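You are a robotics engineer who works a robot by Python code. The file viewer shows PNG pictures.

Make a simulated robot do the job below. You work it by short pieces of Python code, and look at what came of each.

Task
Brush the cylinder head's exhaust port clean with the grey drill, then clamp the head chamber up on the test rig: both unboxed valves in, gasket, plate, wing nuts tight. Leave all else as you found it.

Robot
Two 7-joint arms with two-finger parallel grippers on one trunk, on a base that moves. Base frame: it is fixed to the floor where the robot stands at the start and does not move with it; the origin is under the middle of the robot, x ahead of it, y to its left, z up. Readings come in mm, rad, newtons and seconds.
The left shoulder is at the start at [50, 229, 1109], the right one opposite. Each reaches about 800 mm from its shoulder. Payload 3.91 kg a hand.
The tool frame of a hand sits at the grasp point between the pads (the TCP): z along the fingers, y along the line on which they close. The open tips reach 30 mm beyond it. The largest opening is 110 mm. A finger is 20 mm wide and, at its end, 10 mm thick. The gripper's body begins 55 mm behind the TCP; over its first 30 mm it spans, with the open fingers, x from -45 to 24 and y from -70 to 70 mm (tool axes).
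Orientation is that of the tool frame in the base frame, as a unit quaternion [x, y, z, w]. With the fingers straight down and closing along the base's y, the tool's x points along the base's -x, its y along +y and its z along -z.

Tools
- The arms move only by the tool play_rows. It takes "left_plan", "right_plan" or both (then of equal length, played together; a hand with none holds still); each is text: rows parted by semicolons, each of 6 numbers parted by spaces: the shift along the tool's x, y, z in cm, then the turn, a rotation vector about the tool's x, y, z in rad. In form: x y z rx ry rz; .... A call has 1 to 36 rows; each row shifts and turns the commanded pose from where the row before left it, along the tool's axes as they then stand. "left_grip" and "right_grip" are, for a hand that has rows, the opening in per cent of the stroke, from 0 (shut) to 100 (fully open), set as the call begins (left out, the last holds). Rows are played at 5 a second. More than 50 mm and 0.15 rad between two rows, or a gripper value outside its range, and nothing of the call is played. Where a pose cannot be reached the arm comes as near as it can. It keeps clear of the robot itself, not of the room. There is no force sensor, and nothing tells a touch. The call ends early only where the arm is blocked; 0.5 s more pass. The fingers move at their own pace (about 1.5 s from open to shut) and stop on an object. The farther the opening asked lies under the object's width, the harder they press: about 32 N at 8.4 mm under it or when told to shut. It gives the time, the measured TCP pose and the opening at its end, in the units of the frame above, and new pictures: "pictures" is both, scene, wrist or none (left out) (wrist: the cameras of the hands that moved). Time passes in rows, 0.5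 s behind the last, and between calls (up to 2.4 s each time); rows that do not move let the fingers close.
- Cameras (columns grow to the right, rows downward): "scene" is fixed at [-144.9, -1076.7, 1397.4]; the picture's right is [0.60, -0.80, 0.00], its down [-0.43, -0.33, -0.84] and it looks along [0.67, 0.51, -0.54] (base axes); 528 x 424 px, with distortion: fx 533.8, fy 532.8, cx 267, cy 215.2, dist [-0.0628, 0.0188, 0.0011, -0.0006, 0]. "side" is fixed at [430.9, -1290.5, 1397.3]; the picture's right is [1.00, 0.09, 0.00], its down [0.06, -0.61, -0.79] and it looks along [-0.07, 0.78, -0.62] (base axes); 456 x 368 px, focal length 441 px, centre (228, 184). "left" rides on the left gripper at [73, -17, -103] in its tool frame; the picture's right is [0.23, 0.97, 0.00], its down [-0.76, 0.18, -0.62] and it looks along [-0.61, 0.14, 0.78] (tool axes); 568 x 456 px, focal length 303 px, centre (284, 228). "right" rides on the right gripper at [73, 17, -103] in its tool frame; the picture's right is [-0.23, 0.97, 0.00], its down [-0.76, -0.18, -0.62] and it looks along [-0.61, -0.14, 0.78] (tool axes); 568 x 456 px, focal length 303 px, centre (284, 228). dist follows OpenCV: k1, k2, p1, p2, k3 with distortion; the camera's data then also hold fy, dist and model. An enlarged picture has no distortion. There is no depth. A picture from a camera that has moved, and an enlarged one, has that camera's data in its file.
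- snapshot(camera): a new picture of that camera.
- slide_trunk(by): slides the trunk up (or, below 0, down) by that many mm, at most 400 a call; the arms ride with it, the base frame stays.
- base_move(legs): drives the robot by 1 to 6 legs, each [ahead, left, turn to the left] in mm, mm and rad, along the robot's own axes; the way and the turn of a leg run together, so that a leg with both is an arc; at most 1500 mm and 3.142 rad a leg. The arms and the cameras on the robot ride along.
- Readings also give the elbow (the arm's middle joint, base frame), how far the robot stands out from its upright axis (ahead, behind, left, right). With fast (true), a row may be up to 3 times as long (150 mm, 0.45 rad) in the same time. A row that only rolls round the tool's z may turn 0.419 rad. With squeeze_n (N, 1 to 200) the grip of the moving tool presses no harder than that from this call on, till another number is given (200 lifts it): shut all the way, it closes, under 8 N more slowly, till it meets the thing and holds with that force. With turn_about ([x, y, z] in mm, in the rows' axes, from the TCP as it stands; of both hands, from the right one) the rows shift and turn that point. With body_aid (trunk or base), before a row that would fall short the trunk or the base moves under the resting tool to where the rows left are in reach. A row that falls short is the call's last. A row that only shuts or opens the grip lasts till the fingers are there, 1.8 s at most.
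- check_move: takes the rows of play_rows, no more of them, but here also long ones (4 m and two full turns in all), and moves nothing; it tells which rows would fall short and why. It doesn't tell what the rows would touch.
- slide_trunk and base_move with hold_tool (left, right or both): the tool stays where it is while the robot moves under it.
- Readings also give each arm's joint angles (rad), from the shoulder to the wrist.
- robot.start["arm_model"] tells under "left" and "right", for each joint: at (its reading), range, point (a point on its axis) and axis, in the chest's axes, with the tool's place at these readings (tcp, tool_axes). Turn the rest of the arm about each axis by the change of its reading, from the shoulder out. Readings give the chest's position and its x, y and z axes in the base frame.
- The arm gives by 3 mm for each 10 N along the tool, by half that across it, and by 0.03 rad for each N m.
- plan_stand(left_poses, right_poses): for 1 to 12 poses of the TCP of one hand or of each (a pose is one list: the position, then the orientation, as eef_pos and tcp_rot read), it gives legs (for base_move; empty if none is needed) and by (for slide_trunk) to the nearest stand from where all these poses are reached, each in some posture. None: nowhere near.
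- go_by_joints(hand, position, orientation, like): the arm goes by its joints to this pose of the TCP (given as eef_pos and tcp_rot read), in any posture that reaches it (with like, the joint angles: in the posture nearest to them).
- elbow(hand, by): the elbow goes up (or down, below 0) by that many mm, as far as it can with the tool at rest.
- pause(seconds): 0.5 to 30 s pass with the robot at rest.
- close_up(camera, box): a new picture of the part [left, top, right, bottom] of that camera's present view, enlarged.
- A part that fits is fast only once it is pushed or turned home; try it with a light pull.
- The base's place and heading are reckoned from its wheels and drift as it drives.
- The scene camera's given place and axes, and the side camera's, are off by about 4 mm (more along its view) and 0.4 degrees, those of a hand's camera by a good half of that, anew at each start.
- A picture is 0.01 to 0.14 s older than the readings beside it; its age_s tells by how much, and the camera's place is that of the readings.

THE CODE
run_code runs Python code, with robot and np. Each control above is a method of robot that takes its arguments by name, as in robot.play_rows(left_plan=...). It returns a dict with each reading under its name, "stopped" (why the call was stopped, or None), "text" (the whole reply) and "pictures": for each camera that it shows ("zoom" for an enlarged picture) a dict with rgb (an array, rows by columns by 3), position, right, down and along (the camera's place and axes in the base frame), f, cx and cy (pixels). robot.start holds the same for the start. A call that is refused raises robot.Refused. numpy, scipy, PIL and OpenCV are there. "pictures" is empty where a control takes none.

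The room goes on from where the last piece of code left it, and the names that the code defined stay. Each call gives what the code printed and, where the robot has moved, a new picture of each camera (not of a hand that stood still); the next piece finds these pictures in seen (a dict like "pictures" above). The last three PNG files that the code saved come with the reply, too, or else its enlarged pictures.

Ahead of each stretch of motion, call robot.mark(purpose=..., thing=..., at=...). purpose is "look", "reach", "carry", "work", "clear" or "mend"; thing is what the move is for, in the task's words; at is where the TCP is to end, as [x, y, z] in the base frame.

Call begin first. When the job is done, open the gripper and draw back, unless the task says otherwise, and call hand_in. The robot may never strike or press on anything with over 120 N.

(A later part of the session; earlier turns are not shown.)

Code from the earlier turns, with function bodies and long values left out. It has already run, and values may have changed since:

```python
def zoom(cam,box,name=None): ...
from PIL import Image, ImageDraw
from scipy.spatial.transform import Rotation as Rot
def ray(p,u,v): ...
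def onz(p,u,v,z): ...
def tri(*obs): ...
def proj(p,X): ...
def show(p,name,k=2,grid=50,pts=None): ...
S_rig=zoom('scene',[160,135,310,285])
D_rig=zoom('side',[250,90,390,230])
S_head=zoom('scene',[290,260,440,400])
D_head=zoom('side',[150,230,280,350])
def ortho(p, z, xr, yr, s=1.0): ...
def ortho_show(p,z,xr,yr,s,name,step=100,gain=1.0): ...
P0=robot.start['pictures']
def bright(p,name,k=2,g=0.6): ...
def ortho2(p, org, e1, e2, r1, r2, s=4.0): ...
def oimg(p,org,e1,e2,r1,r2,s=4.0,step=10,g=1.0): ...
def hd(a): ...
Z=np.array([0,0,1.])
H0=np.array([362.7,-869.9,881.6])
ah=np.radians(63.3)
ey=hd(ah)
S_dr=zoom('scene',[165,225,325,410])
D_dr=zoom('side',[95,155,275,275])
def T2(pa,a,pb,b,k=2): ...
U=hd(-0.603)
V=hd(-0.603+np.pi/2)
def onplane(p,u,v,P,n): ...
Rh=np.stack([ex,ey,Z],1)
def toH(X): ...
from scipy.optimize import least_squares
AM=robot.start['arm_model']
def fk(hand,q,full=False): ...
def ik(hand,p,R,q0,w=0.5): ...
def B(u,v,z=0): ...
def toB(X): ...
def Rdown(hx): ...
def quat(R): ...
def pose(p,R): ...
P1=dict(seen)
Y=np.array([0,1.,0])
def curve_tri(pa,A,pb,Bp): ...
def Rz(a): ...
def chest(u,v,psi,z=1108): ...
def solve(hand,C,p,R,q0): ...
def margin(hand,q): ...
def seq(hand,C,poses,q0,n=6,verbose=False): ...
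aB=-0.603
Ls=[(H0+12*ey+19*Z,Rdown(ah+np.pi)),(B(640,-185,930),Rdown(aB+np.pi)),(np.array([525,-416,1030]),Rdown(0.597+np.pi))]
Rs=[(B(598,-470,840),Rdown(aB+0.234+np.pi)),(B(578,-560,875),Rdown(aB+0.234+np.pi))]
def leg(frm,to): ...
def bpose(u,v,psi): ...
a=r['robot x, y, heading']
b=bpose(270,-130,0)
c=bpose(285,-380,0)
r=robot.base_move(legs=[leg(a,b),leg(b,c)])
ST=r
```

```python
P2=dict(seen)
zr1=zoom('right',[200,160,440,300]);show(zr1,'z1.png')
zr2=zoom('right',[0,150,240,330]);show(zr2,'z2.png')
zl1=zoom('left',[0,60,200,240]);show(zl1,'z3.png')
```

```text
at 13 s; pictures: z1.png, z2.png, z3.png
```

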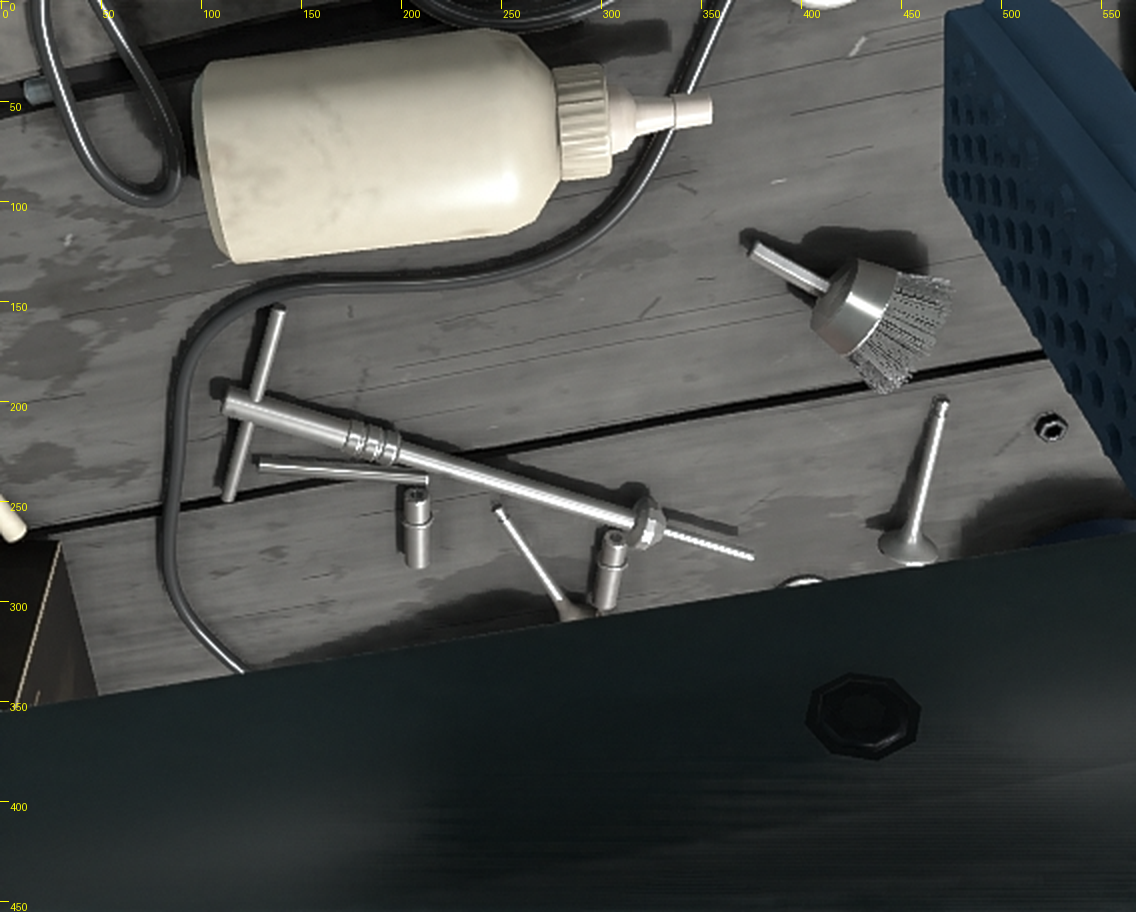

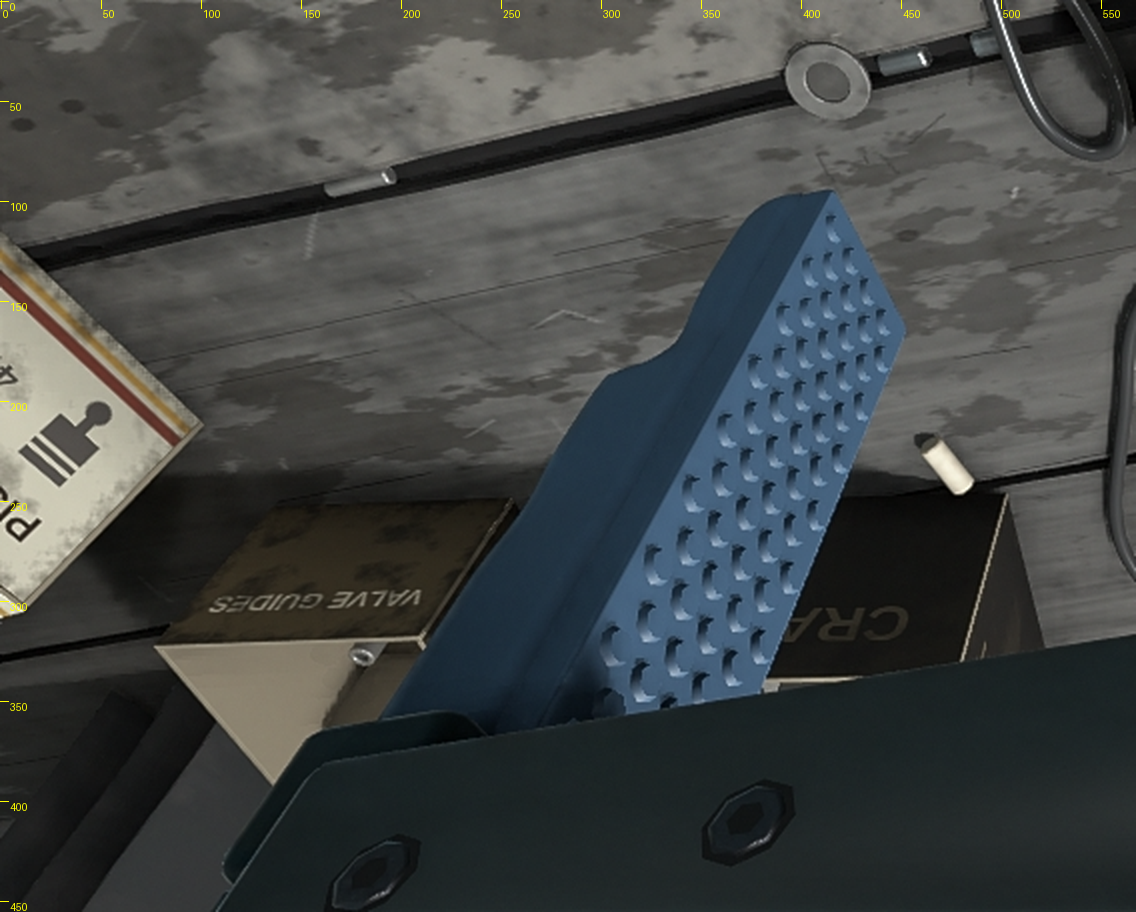

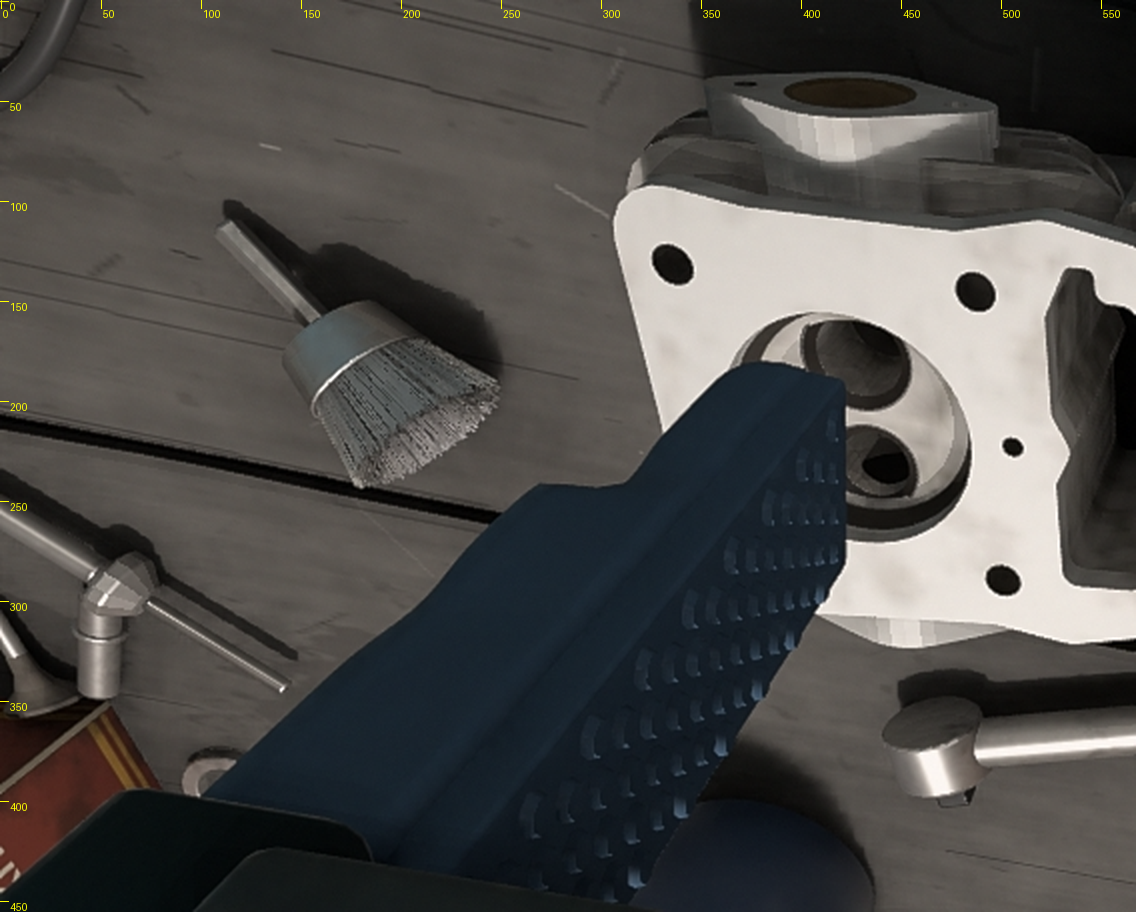

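```python
a=oimg(zr1,[0,0,807],-V,U,(560,960),(720,1030),s=2.6,step=20);Image.fromarray(a).save('z1.png')
zl2=zoom('left',[110,60,260,200]);show(zl2,'z2.png')
zr3=zoom('right',[440,100,568,220]);show(zr3,'z3.png')
def blob(p,u,v,r=12,dark=True):
    g=p['rgb'].astype(float).mean(2)
    for it in range(3):
        u0,v0=int(round(u)),int(round(v))
        ys,xs=np.mgrid[max(v0-r,0):min(v0+r+1,g.shape[0]),max(u0-r,0):min(u0+r+1,g.shape[1])]
        s=g[ys,xs];m=(xs-u)**2+(ys-v)**2<=r*r
        hi=np.percentile(s[m],85);lo=np.percentile(s[m],5)
        w=np.clip(((hi-s) if dark else (s-lo))/(hi-lo+1e-6)*2.5-0.6,0,1)*m
        u,v=(w*xs).sum()/w.sum(),(w*ys).sum()/w.sum()
    return u,v
HOLES=np.array([[-34,-31,0],[34,-31,0],[34,31,0],[-34,31,0.]])
Hw=H0+HOLES@Rh.T
for p,rr in ((zl2,22),(zr3,22)):
    print([np.round(proj(p,X)) for X in Hw])
```

```text
[array([109., 187.]), array([151., 377.]), array([326., 391.]), array([307., 205.])]
[array([229., 260.]), array([226., 418.]), array([416., 366.]), array([440., 196.])]
at 13 s; pictures: z1.png, z2.png, z3.png
```

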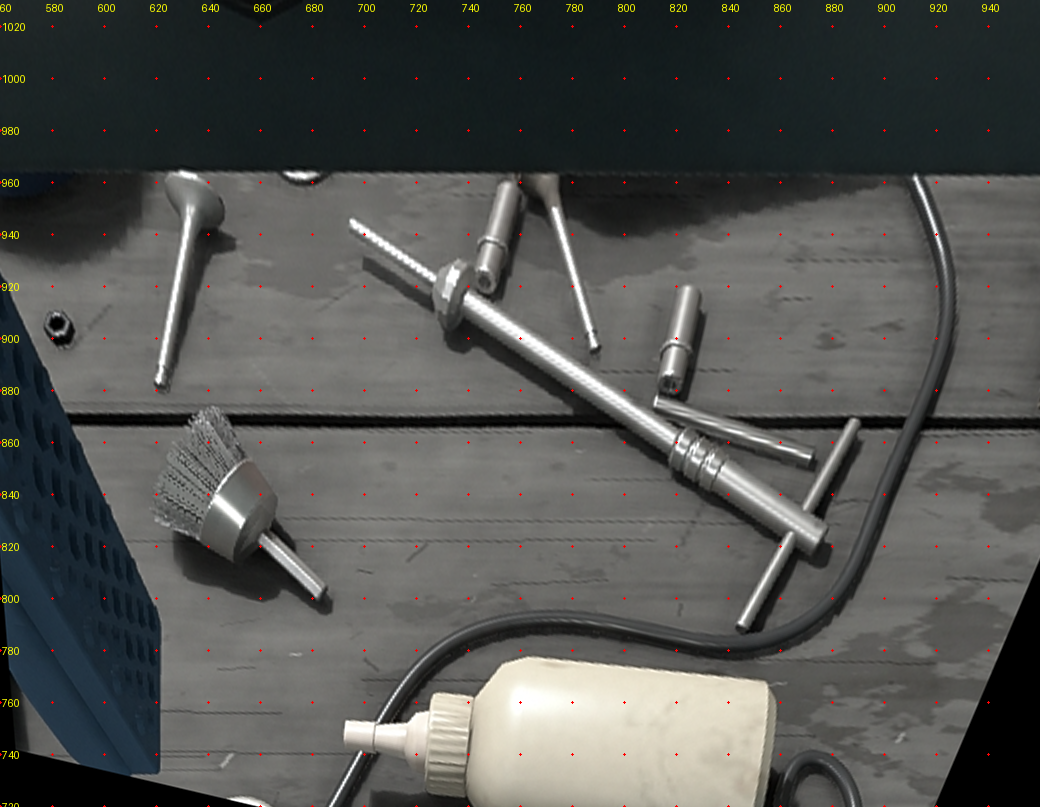

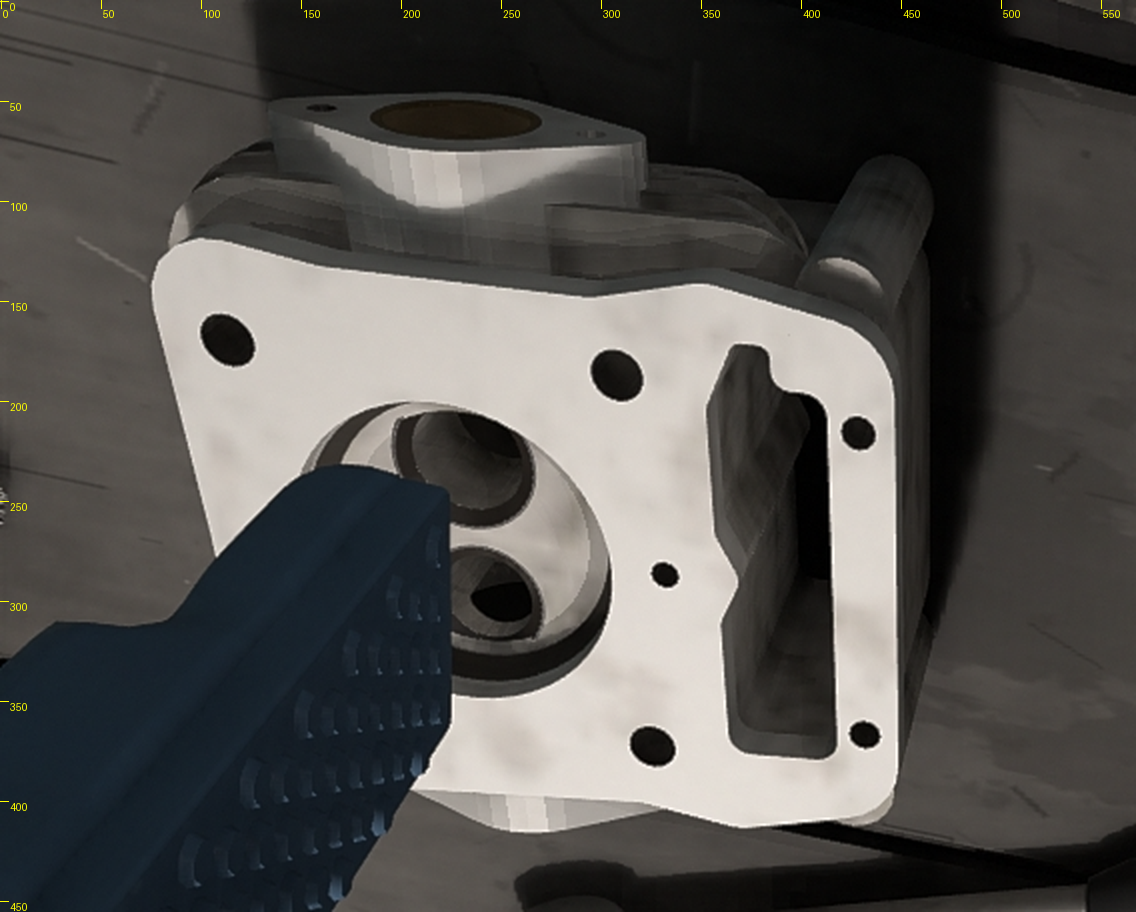

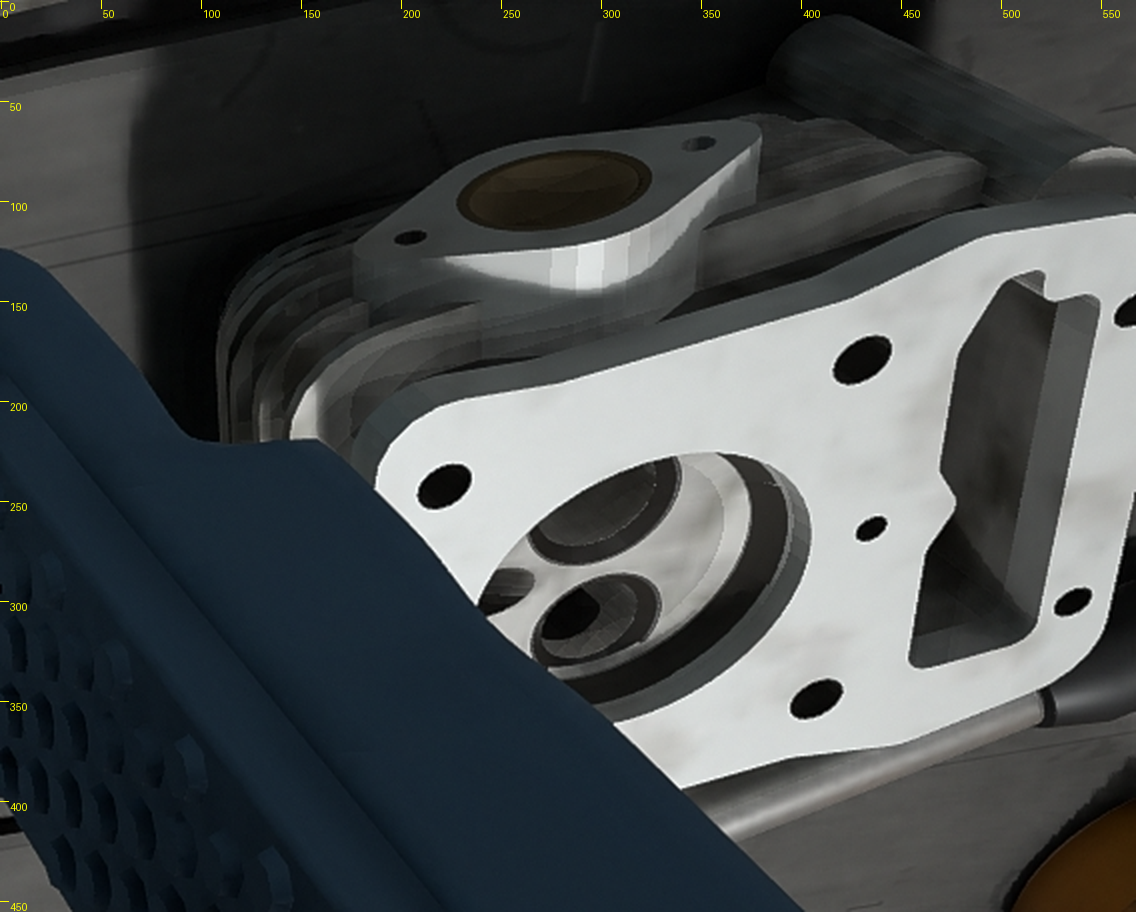

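```python
obs={}
pl={0:(227,339),2:(652,746),3:(616,375),4:(664,574),5:(864,734)};pr={0:(444,486),2:(816,698),3:(862,359),4:(871,528),5:(1072,601)}
HP={0:[-34,-31,0],1:[34,-31,0],2:[34,31,0],3:[-34,31,0],4:[-0.3,36,0],5:[27.7,69.8,0],6:[-28.3,69.8,0],7:[11.6,-32.8,0]}
def kabsch2(A,Bp):
    A=np.array(A,float);Bp=np.array(Bp,float);a=A-A.mean(0);b=Bp-Bp.mean(0)
    th=np.arctan2((a[:,0]*b[:,1]-a[:,1]*b[:,0]).sum(),(a[:,0]*b[:,0]+a[:,1]*b[:,1]).sum())
    t=Bp.mean(0)-Rz(th)@A.mean(0);return t,th,np.abs(A@Rz(th).T+t-Bp).max()
Xs=[]
for k in pl:
    X,e=tri((zl2,*blob(zl2,pl[k][0]/2,pl[k][1]/2,18)),(zr3,*blob(zr3,pr[k][0]/2,pr[k][1]/2,18)));print(k,X,e);Xs.append(X)
t,th,e=kabsch2([HP[k] for k in pl],Xs);print(t,np.degrees(th)+90,e,toB(t-H0))
H1=t;ah1=th+np.pi/2

def cur(hand,r=None):
    r=r or ST
    return np.array(r[hand+'_eef_pos'],float),Rot.from_quat(r[hand+'_tcp_rot']).as_matrix()
def sample_path(start,wps,vmax=42,wmax=0.135,blend=35,ease=True,n=None):
    P=[np.array(start[0],float)]+[np.array(w[0],float) for w in wps]
    Rr=[start[1]]
    for w in wps: Rr.append(w[1] if w[1] is not None else Rr[-1])
    # dense polyline in (p,R), length in "rows"
    dp=[];dR=[];seglen=[]
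    def lerp(i,t): return P[i]+(P[i+1]-P[i])*t,Rr[i]@Rot.from_rotvec(Rot.from_matrix(Rr[i].T@Rr[i+1]).as_rotvec()*t).as_matrix()
    def mix(a,b,t): return a[0]+(b[0]-a[0])*t,a[1]@Rot.from_rotvec(Rot.from_matrix(a[1].T@b[1]).as_rotvec()*t).as_matrix()
    m=len(P)-1;pts=[]
    fr=[min(0.45,blend/max(np.linalg.norm(P[i+1]-P[i]),1e-6)) for i in range(m)]
    for i in range(m):
        t0=fr[i] if i>0 else 0;t1=1-fr[i] if i<m-1 else 1
        for t in np.linspace(t0,t1,40): pts.append(lerp(i,t))
        if i<m-1:
            a=lerp(i,t1);c=(P[i+1],Rr[i+1]);b=lerp(i+1,fr[i+1])
            for t in np.linspace(0,1,20)[1:-1]: pts.append(mix(mix(a,c,t),mix(c,b,t),t))
    s=[0]
    for a,b in zip(pts[:-1],pts[1:]):
        s.append(s[-1]+max(np.linalg.norm(b[0]-a[0])/vmax,np.linalg.norm(Rot.from_matrix(a[1].T@b[1]).as_rotvec())/wmax,1e-9))
    s=np.array(s);L=s[-1]
    N=n or max(1,int(np.ceil(L+(1.4 if ease and L>1 else 0))))
    w=np.ones(N)
    if ease and N>=3:
        w[0]=0.55;w[-1]=0.35
        if N>=5: w[-2]=0.75
    c=np.cumsum(w)/w.sum()*L
    out=[]
    for x in c:
        j=min(np.searchsorted(s,x),len(s)-1);j=max(j,1)
        out.append(mix(pts[j-1],pts[j],min(1,(x-s[j-1])/(s[j]-s[j-1]))))
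    return out
def rows_of(start,poses):
    p,R=start;rows=[]
    for P,RR in poses:
        rows.append(np.r_[R.T@(P-p)/10,Rot.from_matrix(R.T@RR).as_rotvec()]);p,R=P,RR
    return rows
def txt(rows): return '; '.join(' '.join('%.4f'%x for x in r[:3])+' '+' '.join('%.5f'%x for x in r[3:]) for r in rows)
def report(hand,tgt=None):
    p,R=cur(hand)
    s='%s B%s w=%.1f q=%s elb=%s'%(hand,toB(p),ST[hand+'_gripper_width'],np.array2string(np.array(ST[hand+'_joint angles']),precision=2),toB(np.array(ST[hand+'_elbow'])))
    if tgt is not None: s+=' errB=%s rot(mrad,B)=%s'%(toB(p-tgt[0]),toB(1000*Rot.from_matrix(R@tgt[1].T).as_rotvec()))
    print(s)
CMD={}
def go(left=None,right=None,lg=None,rg=None,check=False,pictures=None,frm='meas',squeeze_n=None,**kw):
    global ST
    W={h:w for h,w in (('left',left),('right',right)) if w is not None}
    st={h:(cur(h) if frm=='meas' or h not in CMD else CMD[h]) for h in W}
    ps={h:sample_path(st[h],W[h],**kw) for h in W}
    N=max(len(v) for v in ps.values())
    kw2=dict(kw);kw2['n']=N
    ps={h:sample_path(st[h],W[h],**kw2) for h in W}
    args={h+'_plan':txt(rows_of(st[h],ps[h])) for h in W}
    if check:
        r=robot.check_move(**args);print(N,'rows:',r['text']);return r
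    if lg is not None: args['left_grip']=lg
    if rg is not None: args['right_grip']=rg
    if pictures: args['pictures']=pictures
    if squeeze_n: args['squeeze_n']=squeeze_n
    ST=robot.play_rows(**args)
    print('rows',N,'t',ST['clock'],'stopped:',ST['stopped'],'chest z',ST['chest position'][2])
    for h in W: CMD[h]=ps[h][-1];report(h,CMD[h])
    return ST
def grip(hand,pct,squeeze_n=None,n=1):
    global ST
    a={hand+'_plan':'; '.join(['0 0 0 0 0 0']*n),hand+'_grip':pct}
    if squeeze_n: a['squeeze_n']=squeeze_n
    ST=robot.play_rows(**a);print('stopped:',ST['stopped']);report(hand,CMD.get(hand));return ST
def mark(p,t,at): robot.mark(purpose=p,thing=t,at=[round(float(x),1) for x in at])
ey1=hd(ah1);ex1=hd(ah1-np.pi/2)
go(left=[(H1+12*ey1+95*Z,Rdown(ah1))],right=[(B(585,-640,1040),Rdown(aB+np.pi+0.234))],check=True)
```

```text
0 [ 315.1 -880.5  876.5] [0.0, 0.0]
2 [ 402.5 -855.8  877. ] [0.2, 0.2]
3 [ 342.4 -825.5  877.2] [0.0, 0.0]
4 [ 374.7 -836.2  877.2] [0.1, 0.1]
5 [ 411.3 -821.   878.6] [0.7, 0.7]
[ 358.  -868.8  877.3] 63.175631473900395 2.9340920325250295 [-4.5 -1.7 -4.3]
13 rows: every row is in reach
at 13 s; pictures: scene, side
```

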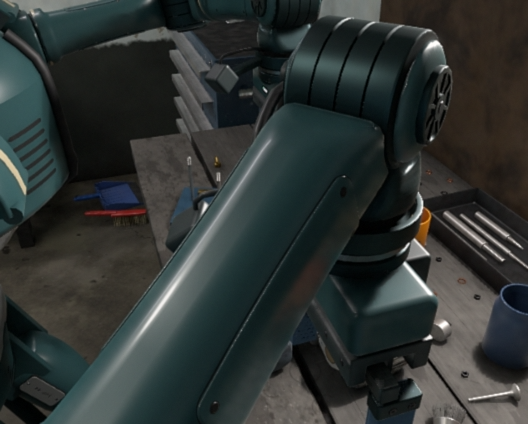

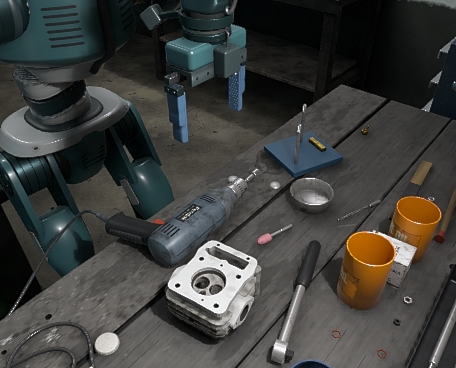

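```python
mark("reach","cylinder head",H1+12*ey1+19*Z)
go(left=[(H1+12*ey1+90*Z,Rdown(ah1))],right=[(B(600,-560,1000),Rdown(aB+np.pi+0.234))])
```

```text
rows 13 t 15.6 stopped: None chest z 1191.4
left B[ 786.  -499.8  968. ] w=109.9 q=[ 1.5  -0.28 -1.57  0.78  1.5  -1.54 -0.38] elb=[ 622.8 -247.  1169.9] errB=[0.1 0.9 0.7] rot(mrad,B)=[ 4.3  4.7 -1.5]
right B[ 600.5 -560.2  998.6] w=110.1 q=[ 1.18  0.94 -1.15  2.35 -1.67  1.79 -2.02] elb=[ 515.8 -841.6 1123.4] errB=[ 0.5 -0.2 -1.4] rot(mrad,B)=[ 0.  0. -3.]
at 16 s; pictures: scene, right, left, side
```

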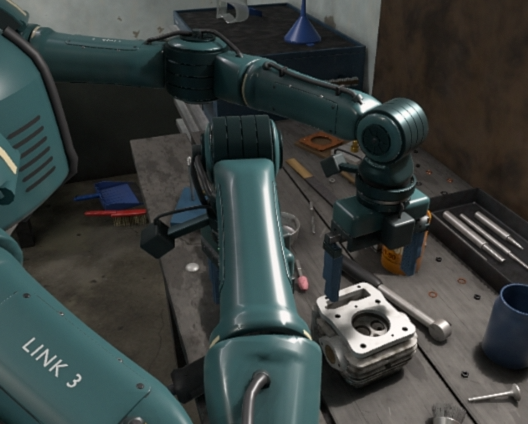

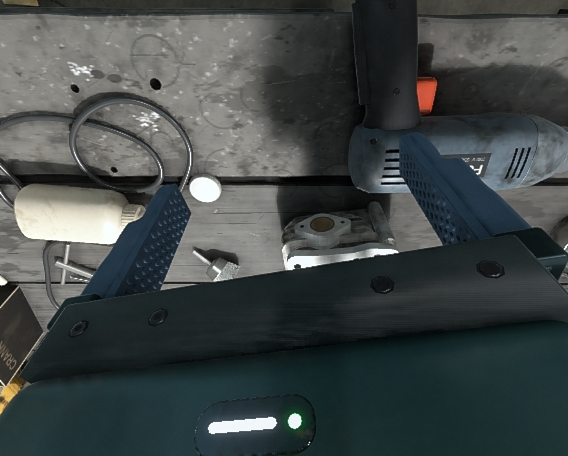

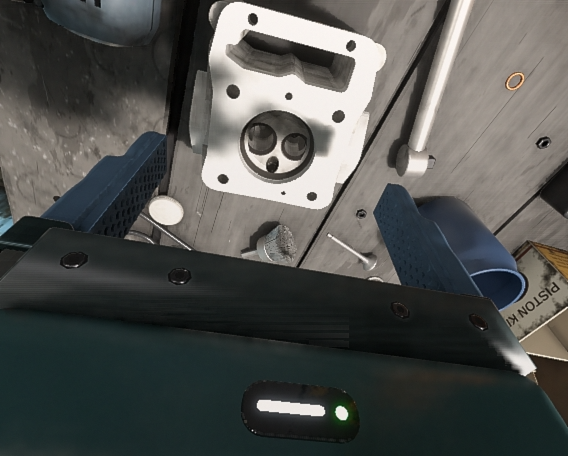

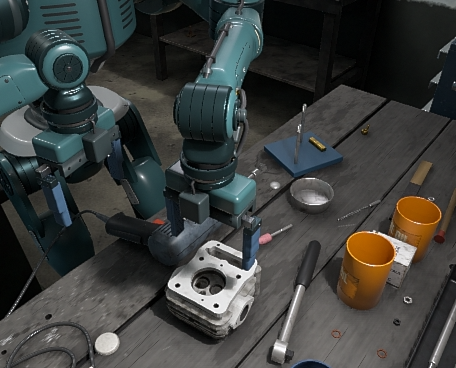

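```python
P3=dict(seen);ST3=ST
zl3=zoom('left',[180,0,400,215]);
zs=zoom('left',[235,105,325,185]);bright(zs,'z1.png',g=0.7)
zr4=zoom('right',[330,0,470,140]);bright(zr4,'z2.png',g=0.6)
Hw1=lambda k: H1+Rz(ah1-np.pi/2)@np.array(HP[k])
Xs=[]
for k in HP:
    u,v=proj(zl3,Hw1(k));b=blob(zl3,u,v,20 if k<4 else 13)
    ob=[(zl3,*b)]
    if k in pl: ob+=[(zl2,*blob(zl2,pl[k][0]/2,pl[k][1]/2,18)),(zr3,*blob(zr3,pr[k][0]/2,pr[k][1]/2,18))]
    X=onz(zl3,*b,877.2);Xs.append(X)
    print(k,np.round(b),Rz(ah1-np.pi/2).T@(X-H1),tri(*ob) if k in pl else '',tri(*ob[:2])[0] if k in pl else '')
show(zl3,'z3.png')
```

```text
0 [142. 379.] [-35.6 -26.2  -0.1] (array([ 314.6, -879.2,  876.4]), [2.6, 1.3, 1.3]) [ 314.9 -876.5  880.1]
1 [330. 419.] [ 31.  -27.2  -0.1]  
2 [386. 247.] [30.4 34.6 -0.1] (array([ 401.8, -854.5,  877. ]), [2.7, 1.1, 1.6]) [ 399.5 -850.1  885.5]
3 [163. 194.] [-35.9  34.4  -0.1] (array([ 342. , -824.2,  877.5]), [2.4, 1.1, 1.3]) [ 341.9 -822.2  882.3]
4 [281. 204.] [-2.7 39.2 -0.1] (array([ 374. , -834.9,  877.5]), [2.5, 1.1, 1.4]) [ 373.1 -832.1  883.8]
5 [413.  99.] [24.5 72.1 -0.1] (array([ 412.2, -819.1,  877.4]), [3.7, 2.7, 1.1]) [ 409.  -815.4  889.3]
6 [205.  43.] [-29.9  71.9  -0.1]  
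7 [268. 437.] [ 11.5 -39.3  -0.1]
at 16 s; pictures: z1.png, z2.png, z3.png
```

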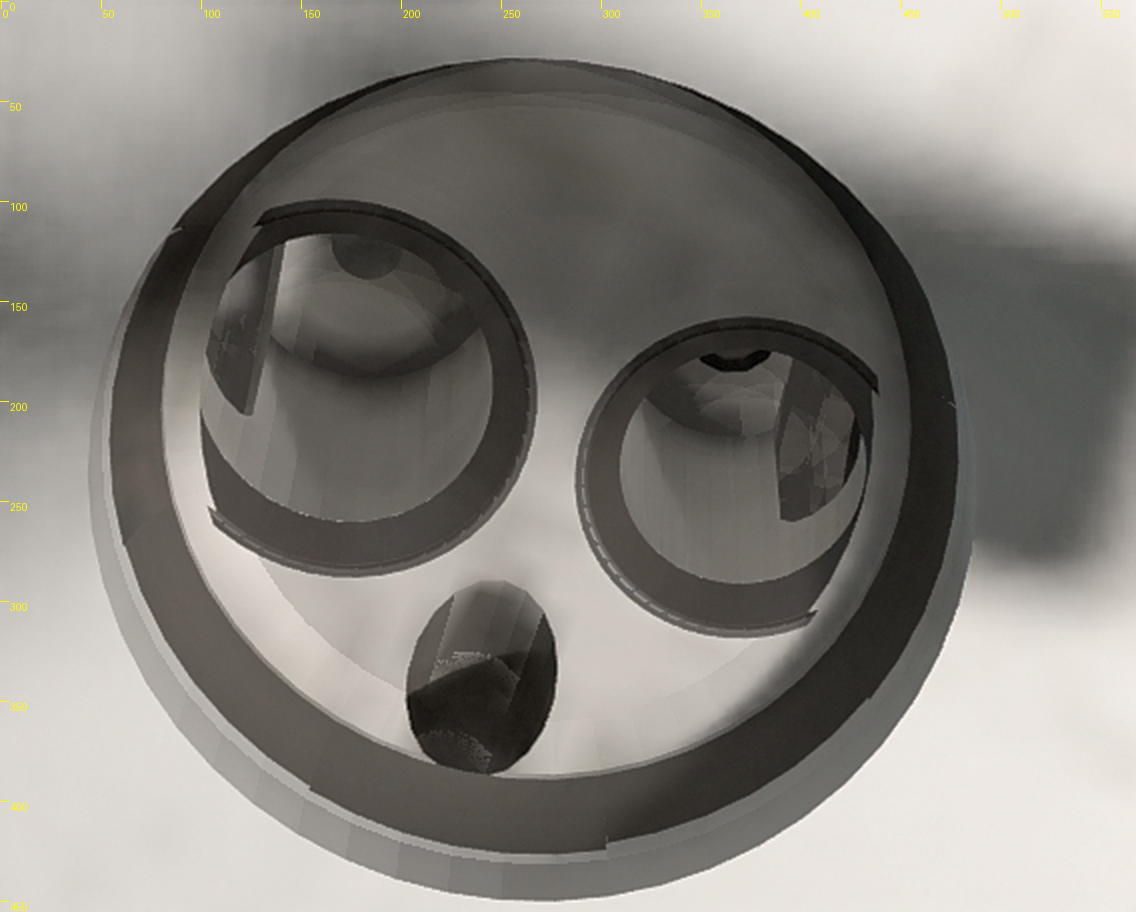

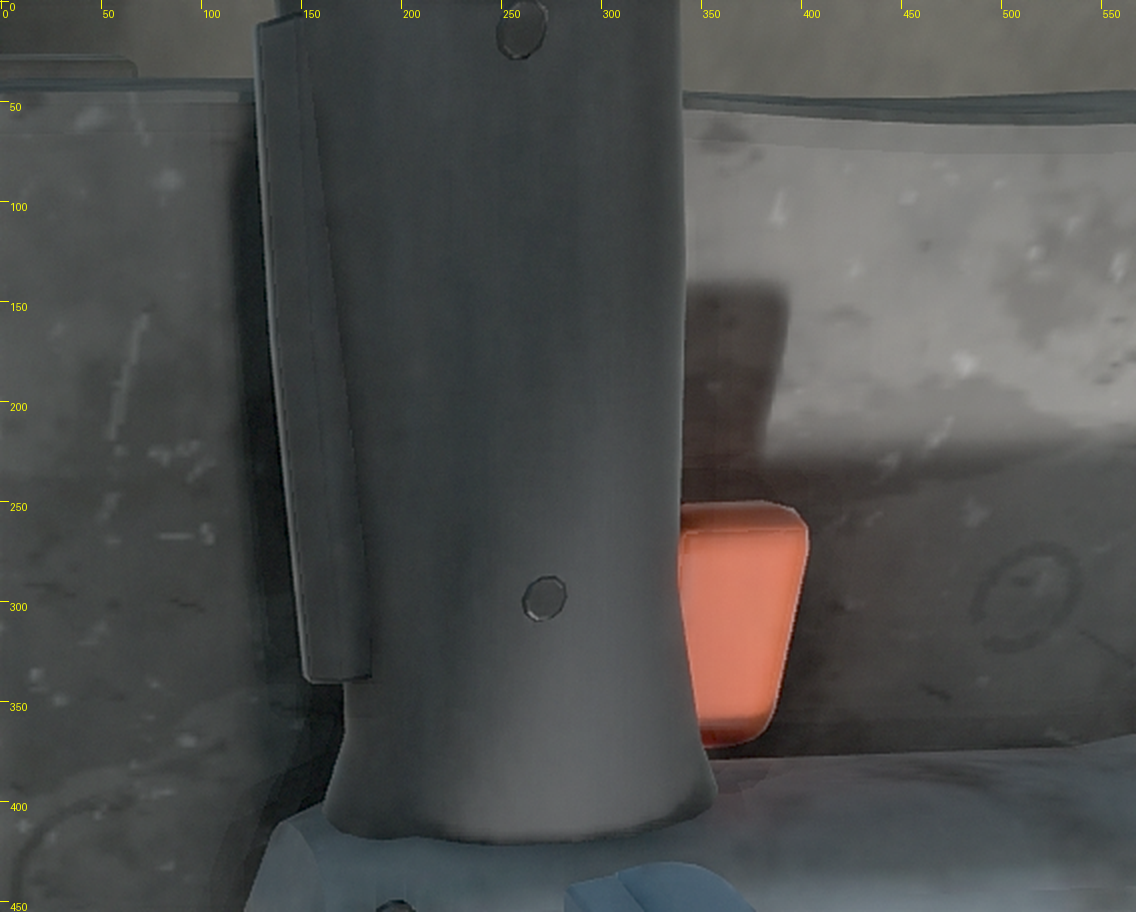

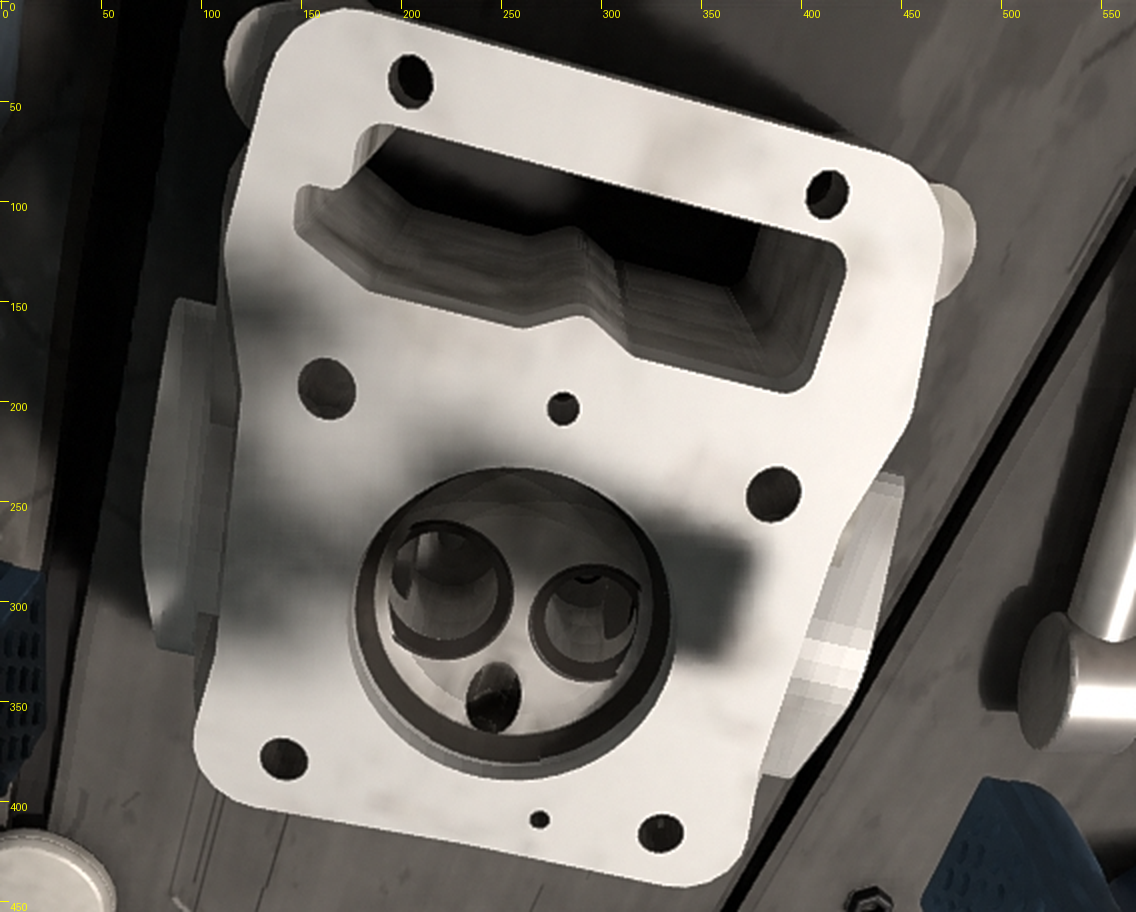

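```python
def tool_pts(hand,pts,r=None):
    p,R=cur(hand,r);return [p+R@np.array(q,float) for q in pts]
FZ={}
ims=[]
for hand,boxes in (('left',[[135,120,205,190],[350,170,420,240]]),('right',[[140,170,210,240],[370,120,440,190]])):
    w=ST[hand+'_gripper_width']/2
    row=[]
    for i,bx in enumerate(boxes):
        z=zoom(hand,bx);FZ[hand,i]=z
        s=-1 if i==0 else 1
        q=dict(z);q['rgb']=(255*(z['rgb']/255.)**0.55).astype(np.uint8)
        show(q,'t.png',k=1,pts=tool_pts(hand,[[10,s*w,30],[-10,s*w,30]]));row.append(np.array(Image.open('t.png')))
        print(hand,i,[proj(z,X) for X in tool_pts(hand,[[10,s*w,30],[-10,s*w,30]])])
    ims.append(np.hstack(row))
Image.fromarray(np.vstack(ims)).save('z1.png')
import os;os.remove('t.png')
```

```text
left 0 [array([282.6, 146.5]), array([283.2, 392.8])]
left 1 [array([338.7, 128.9]), array([232.1, 329.3])]
right 0 [array([270.5, 104.3]), array([378. , 306.2])]
right 1 [array([230.8, 119.5]), array([230.6, 367.8])]
at 16 s; pictures: z1.png
```

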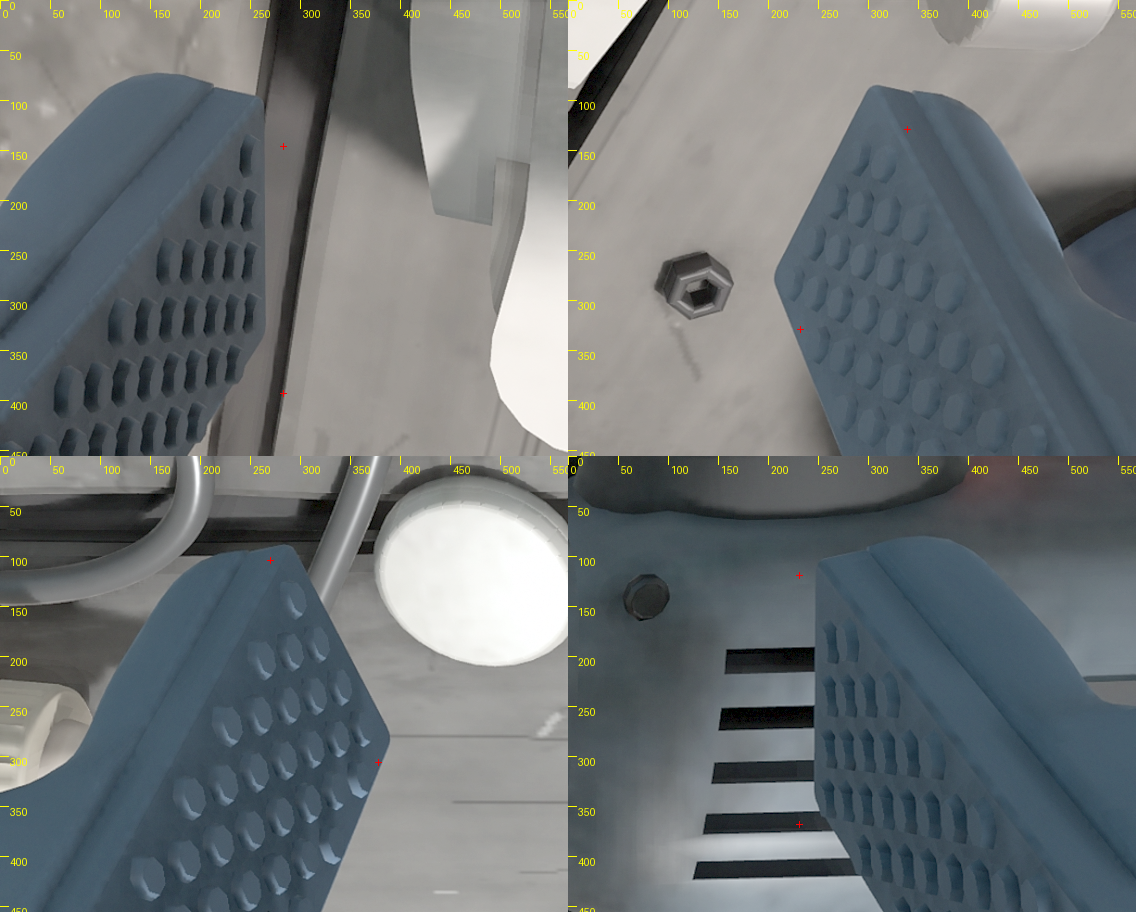

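```python
OBS=[]   # (cam, pic(no rgb), stand, viewid, pointid, u, v, sigma_px)
TOBS=[]  # (cam, pic, toolpose, (sx, y, kind), u, v)
def lite(p): return {k:v for k,v in p.items() if k!='rgb'}
def addobs(cam,p,stand,pid,uv,s=1.0):
    vid=(cam,stand,tuple(np.round(p['position'],1))) if cam in('left','right') else None
    OBS.append((cam,lite(p),stand,vid,pid,float(uv[0]),float(uv[1]),s))
for (hand,i),pp in {('left',0):[(264,95),(265,335)],('left',1):[(305,83),(205,279)],('right',0):[(291,86),(391,281)],('right',1):[(248,102),(246,346)]}.items():
    for sx,uv in zip((1,-1),pp): TOBS.append((hand,lite(FZ[hand,i]),sx,(-1 if i==0 else 1)*55.0,uv))
CAMN={'left':np.array([73,-17,-103.]),'right':np.array([73,17,-103.])}
def camR(p): return np.stack([p['right'],p['down'],p['along']],1)
def orth(M):
    u,s,vt=np.linalg.svd(M);return u@vt
# nominal camera in tool frame, from the start readings
TC={}
for h in ('left','right'):
    Rs_=[];ts=[]
    for st,pic in ((robot.start,P0[h]),(ST3,P3[h])):
        p,R=cur(h,st);Rs_.append(R.T@camR(pic));ts.append(R.T@(pic['position']-p))
    TC[h]=(np.mean(ts,0),orth(np.mean(Rs_,0)));print(h,ts,np.array2string(TC[h][1],precision=4))
def tool_from_pic(h,pic):
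    R=orth(camR(pic))@TC[h][1].T;return pic['position']-R@TC[h][0],R
hs={0:((256,258),(113,170)),1:((382,208),(232,232)),2:((299,124),(300,143)),3:((179,168),(187,88)),6:((146,113),(238,46)),5:((243,80),(330,88)),4:((234,139),(248,108)),7:((345,227),(190,214))}
for k,(a,b) in hs.items():
    addobs('scene',S_head,None,'h%d'%k,blob(S_head,*a,14 if k<4 else 8),0.4);addobs('side',D_head,None,'h%d'%k,blob(D_head,*b,14 if k<4 else 8),0.4)
for k in (0,2,3,4,5): addobs('left',zl2,2,'h%d'%k,blob(zl2,pl[k][0]/2,pl[k][1]/2,18 if k<4 else 12),0.5)
for k in (0,2,3,4): addobs('right',zr3,2,'h%d'%k,blob(zr3,pr[k][0]/2,pr[k][1]/2,20 if k<4 else 12),0.5)
addobs('right',zr3,2,'h5',(1072/2-.25,601/2-.25),0.7)
for k,uv in {0:(283.5,758.5),1:(660.5,833),2:(773.5,494),3:(326.5,388.5),4:(563,408.5),5:(827,194),6:(410.5,81),7:(540,819.5)}.items(): addobs('left',zl3,2,'h%d'%k,(uv[0]/2-.25,uv[1]/2-.25),0.6)
# drill screws
addobs('scene',S_dr,None,'dm',(437/2-.25,586/2-.25),.6);addobs('side',D_dr,None,'dm',(248/2-.25,423/2-.25),.6);addobs('right',zr4,2,'dm',(544.5/2-.25,597.5/2-.25),.8)
addobs('scene',S_dr,None,'db',(260/2-.25,683/2-.25),.6);addobs('side',D_dr,None,'db',(119/2-.25,385/2-.25),.6);addobs('right',zr4,2,'db',(521/2-.25,29/2-.25),1.5)
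# rig
for n,a,b in [('rA',(82,248),(80,147)),('rB',(265,253),(159,220)),('rC',(283,153),(289,176))]:
    addobs('scene',S_rig,None,n,a,1.);addobs('side',D_rig,None,n,b,1.)
addobs('right',P0['right'],0,'rA',(300,171),.8);addobs('right',P0['right'],0,'rB',(237.5,231.5),.8)
addobs('left',P2['left'],2,'rB',(487,122),1.0)
CAL={}
def apply(p,dc,stand=None,jit=None,to=None):
    R=orth(camR(p));t=np.array(p['position'],float)
    t=t+R@dc[:3];R=R@Rot.from_rotvec(dc[3:]).as_matrix()
    if jit is not None: t=t+jit[:3];R=Rot.from_rotvec(jit[3:]).as_matrix()@R
    if stand is not None: Q=Rz(stand[2]);t=Q@t+[stand[0],stand[1],0];R=Q@R
    if to is not None: Q=Rz(to[2]).T;t=Q@(t-[to[0],to[1],0]);R=Q@R
    q=dict(p);q.update(position=t,right=R[:,0],down=R[:,1],along=R[:,2]);return q
def BA(verbose=True):
    cams=['left','right','scene','side']
    stands=sorted({o[2] for o in OBS if o[2] not in (None,0)})
    views=list({o[3] for o in OBS if o[3]});pids=sorted({o[4] for o in OBS})
    X0=[]
    for k in pids: X0.append(tri(*[(o[1],o[5],o[6]) for o in OBS if o[4]==k])[0])
    nc,ns,nv=24,3*len(stands),6*len(views)
    sig=np.r_[np.tile([2.3]*3+[.004]*3,2),np.tile([4,4,6]+[.007]*3,2),np.tile([12,12,.012],len(stands)),np.tile([.3]*3+[.0012]*3,len(views)),[0.3,0.5]]
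    def unpack(x):
        y=x[:len(sig)]*sig
        return dict(zip(cams,y[:nc].reshape(4,6))),dict(zip(stands,y[nc:nc+ns].reshape(-1,3))),dict(zip(views,y[nc+ns:nc+ns+nv].reshape(-1,6))),y[-2:],dict(zip(pids,x[len(sig):].reshape(-1,3)))
    def res(x):
        c,s,v,fg,X=unpack(x);out=[x[:len(sig)]];cache={}
        for cam,p,st,vid,pid,u,vv,sg in OBS:
            key=(cam,vid,p['f'],p['cx'],p['cy'])
            if key not in cache: cache[key]=apply(p,c[cam],s.get(st),v.get(vid))
            out.append((proj(cache[key],X[pid])-(u,vv))/sg)
        for h,p,sx,y,uv in TOBS:
            tp,tR=tool_from_pic(h,p);out.append((proj(apply(p,c[h]),tp+tR@[sx*(10+fg[0]),y,30+fg[1]])-uv)/2.0)
        return np.concatenate(out)
    s=least_squares(res,np.r_[np.zeros(len(sig)),np.ravel(X0)],loss='soft_l1',f_scale=2,max_nfev=30)
    c,st,v,fg,X=unpack(s.x);st[0]=np.zeros(3);CAL.update(c=c,st=st,v=v,X=X,fg=fg)
    if verbose:
        for k in c: print(k,c[k][:3],1000*c[k][3:])
        print({k:np.round(a,4).tolist() for k,a in st.items()},fg)
        r=s.fun[len(sig):].reshape(-1,2);print('rms',np.sqrt((r**2).mean()),'bad',[(OBS[i][0],OBS[i][4],np.round(r[i],1).tolist()) if i<len(OBS) else ('T',i-len(OBS),np.round(r[i],1).tolist()) for i in range(len(r)) if np.abs(r[i]).max()>2.5])
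        print('jit',np.abs(np.array(list(v.values()))).max(0)*[1,1,1,1e3,1e3,1e3])
STAND=2
def fix(cam,p,stand='cur'):
    st=None if cam in('scene','side') else CAL['st'][STAND if stand=='cur' else stand]
    return apply(p,CAL['c'][cam],st,None,CAL['st'][STAND])
def W2C(X): s=CAL['st'][STAND];return Rz(s[2]).T@(np.array(X)-[s[0],s[1],0])
def C2W(X): s=CAL['st'][STAND];return Rz(s[2])@np.array(X)+[s[0],s[1],0]
BA()
Xs=[W2C(CAL['X']['h%d'%k]) for k in range(8)]
t,th,e=kabsch2([HP[k] for k in range(8)],Xs);print(t,np.degrees(th)+90,e,toB(t-H1))
print(np.array([Rz(th).T@(X-t) for X in Xs]))
print({k:toB(W2C(CAL['X'][k])) for k in ('dm','db','rA','rB','rC')})
```

```text
left [array([  73.8,  -17. , -102.3]), array([  75.5,  -17.1, -101.6])] [[ 0.2265 -0.7611 -0.6078]
 [ 0.974   0.1768  0.1415]
 [-0.0002 -0.6241  0.7814]]
right [array([  73.2,   15.7, -103.6]), array([  74.2,   17.5, -102.5])] [[-0.2264 -0.7608 -0.6082]
 [ 0.974  -0.1766 -0.1417]
 [ 0.0004 -0.6245  0.781 ]]
left [ 1.9  4.2 -1.6] [ 7.6  1.8 -0.8]
right [-0.6  1.  -0. ] [ 1.3  1.1 -2.4]
scene [-3.   0.4  2.2] [-2.6 -9.2 -0. ]
side [ 0.8 -0.6  4.9] [ 0.3 -6.  -1.6]
{2: [-1.846, 5.4366, 0.0015], 0: [0.0, 0.0, 0.0]} [-0.3  0.2]
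rms 0.41234116477714844 bad []
jit [0.3 0.1 0.  0.8 1.5 1. ]
[ 359.7 -867.5  875.8] 63.47418980726738 0.24452949265526058 [ 0.7  2.  -1.5]
[[-34.1 -30.9  -0. ]
 [ 33.9 -30.9  -0.1]
 [ 33.8  30.9  -0.1]
 [-34.1  31.    0.2]
 [ -0.2  35.9   0.1]
 [ 27.8  69.9  -0.1]
 [-28.2  69.8   0.1]
 [ 11.9 -32.9  -0. ]]
{'dm': array([ 591.6, -469.4,  840. ]), 'db': array([ 534.7, -483.7,  834.3]), 'rA': array([578.2, -83.7, 813.9]), 'rB': array([ 696.6, -130.5,  814.1]), 'rC': array([747. ,  -0.1, 812.7])}
at 16 s; pictures: none, as the robot has not moved
```

```python
for h in ('left','right'):
    r=robot.snapshot(camera=h);pic=list(r['pictures'].values())[0]
    print(r['text'][:400]);print(lite(pic),lite(P3[h]),lite(zl3)['position'])
    if h+'_eef_pos' in r:
        p,R=cur(h,r);print(R.T@(pic['position']-p),p-cur(h,ST3)[0])
r=robot.check_move(left_plan='0 0 0 0 0 0');print(r['text'],r.keys())
```

```text
taken
{'position': array([ 383.1, -783. , 1070. ]), 'right': array([ 1. , -0.2, -0. ]), 'down': array([-0.2, -0.8,  0.6]), 'along': array([-0.1, -0.6, -0.8]), 'f': 302.7, 'cx': 284.0, 'cy': 228.0, 'age_s': 0.034} {'position': array([ 383.1, -783. , 1070. ]), 'right': array([ 1. , -0.2, -0. ]), 'down': array([-0.2, -0.8,  0.6]), 'along': array([-0.1, -0.6, -0.8]), 'f': 302.7, 'cx': 284.0, 'cy': 228.0, 'age_s': 0.034} [ 383.1 -783.  1070. ]
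taken
{'position': array([ 114.1, -758.6, 1101.1]), 'right': array([ 0.6,  0.8, -0. ]), 'down': array([ 0.6, -0.4,  0.6]), 'along': array([ 0.5, -0.4, -0.8]), 'f': 302.7, 'cx': 284.0, 'cy': 228.0, 'age_s': 0.019} {'position': array([ 114.1, -758.6, 1101.1]), 'right': array([ 0.6,  0.8, -0. ]), 'down': array([ 0.6, -0.4,  0.6]), 'along': array([ 0.5, -0.4, -0.8]), 'f': 302.7, 'cx': 284.0, 'cy': 228.0, 'age_s': 0.019} [ 383.1 -783.  1070. ]
every row is in reach dict_keys(['stopped', 'text', 'every row is in reach', 'pictures'])
at 16 s; pictures: scene, side
```

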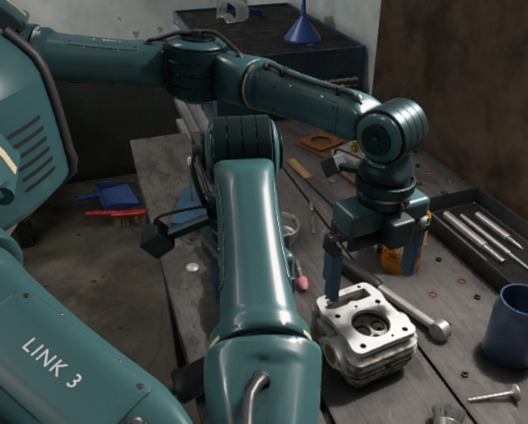

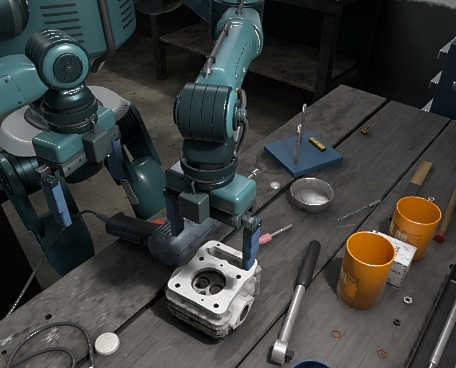

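```python
for h in TC: TC[h]=(CAMN[h],TC[h][1])
BA()
Xs=[W2C(CAL['X']['h%d'%k]) for k in range(8)]
H2,th,e=kabsch2([HP[k] for k in range(8)],Xs);ah2=th+np.pi/2;print(H2,np.degrees(ah2),toB(H2))
G=H2+14*hd(ah2)+20.5*Z
go(left=[(G,Rdown(ah2))],vmax=25,pictures='wrist')
pic=ST['pictures']['left'];p,R=cur('left');print(R.T@(pic['position']-p),toB(tool_from_pic('left',pic)[0]-G))
```

```text
left [ 1.8  1.7 -1.8] [ 3.6  4.  -1.1]
right [-1.3  0.8 -0.5] [ 2.5  1.6 -2.7]
scene [-3.1  1.9  0.6] [-2.5 -8.4 -0.9]
side [1.  0.3 3.1] [-0.4 -6.3 -1.8]
{2: [-0.7439, 4.2164, -0.0002], 0: [0.0, 0.0, 0.0]} [-0.3  0.1]
rms 0.3952319998557832 bad []
jit [0.2 0.3 0.  1.  0.7 0.8]
[ 360.1 -866.8  874.3] 63.55680207274218 [ 788.2 -509.7  874.3]
rows 5 t 16.9 stopped: None chest z 1191.3
left B[ 784.5 -497.   906.5] w=109.4 q=[ 1.38 -0.28 -1.62  0.77  1.41 -1.43 -0.36] elb=[ 618.3 -248.6 1132. ] errB=[-1.7 -1.1 11.7] rot(mrad,B)=[  1.8 -35.7   5.2]
[  73.1  -16.9 -102.6] [-1.7 -0.9 11.3]
at 17 s; pictures: scene, left, side
```

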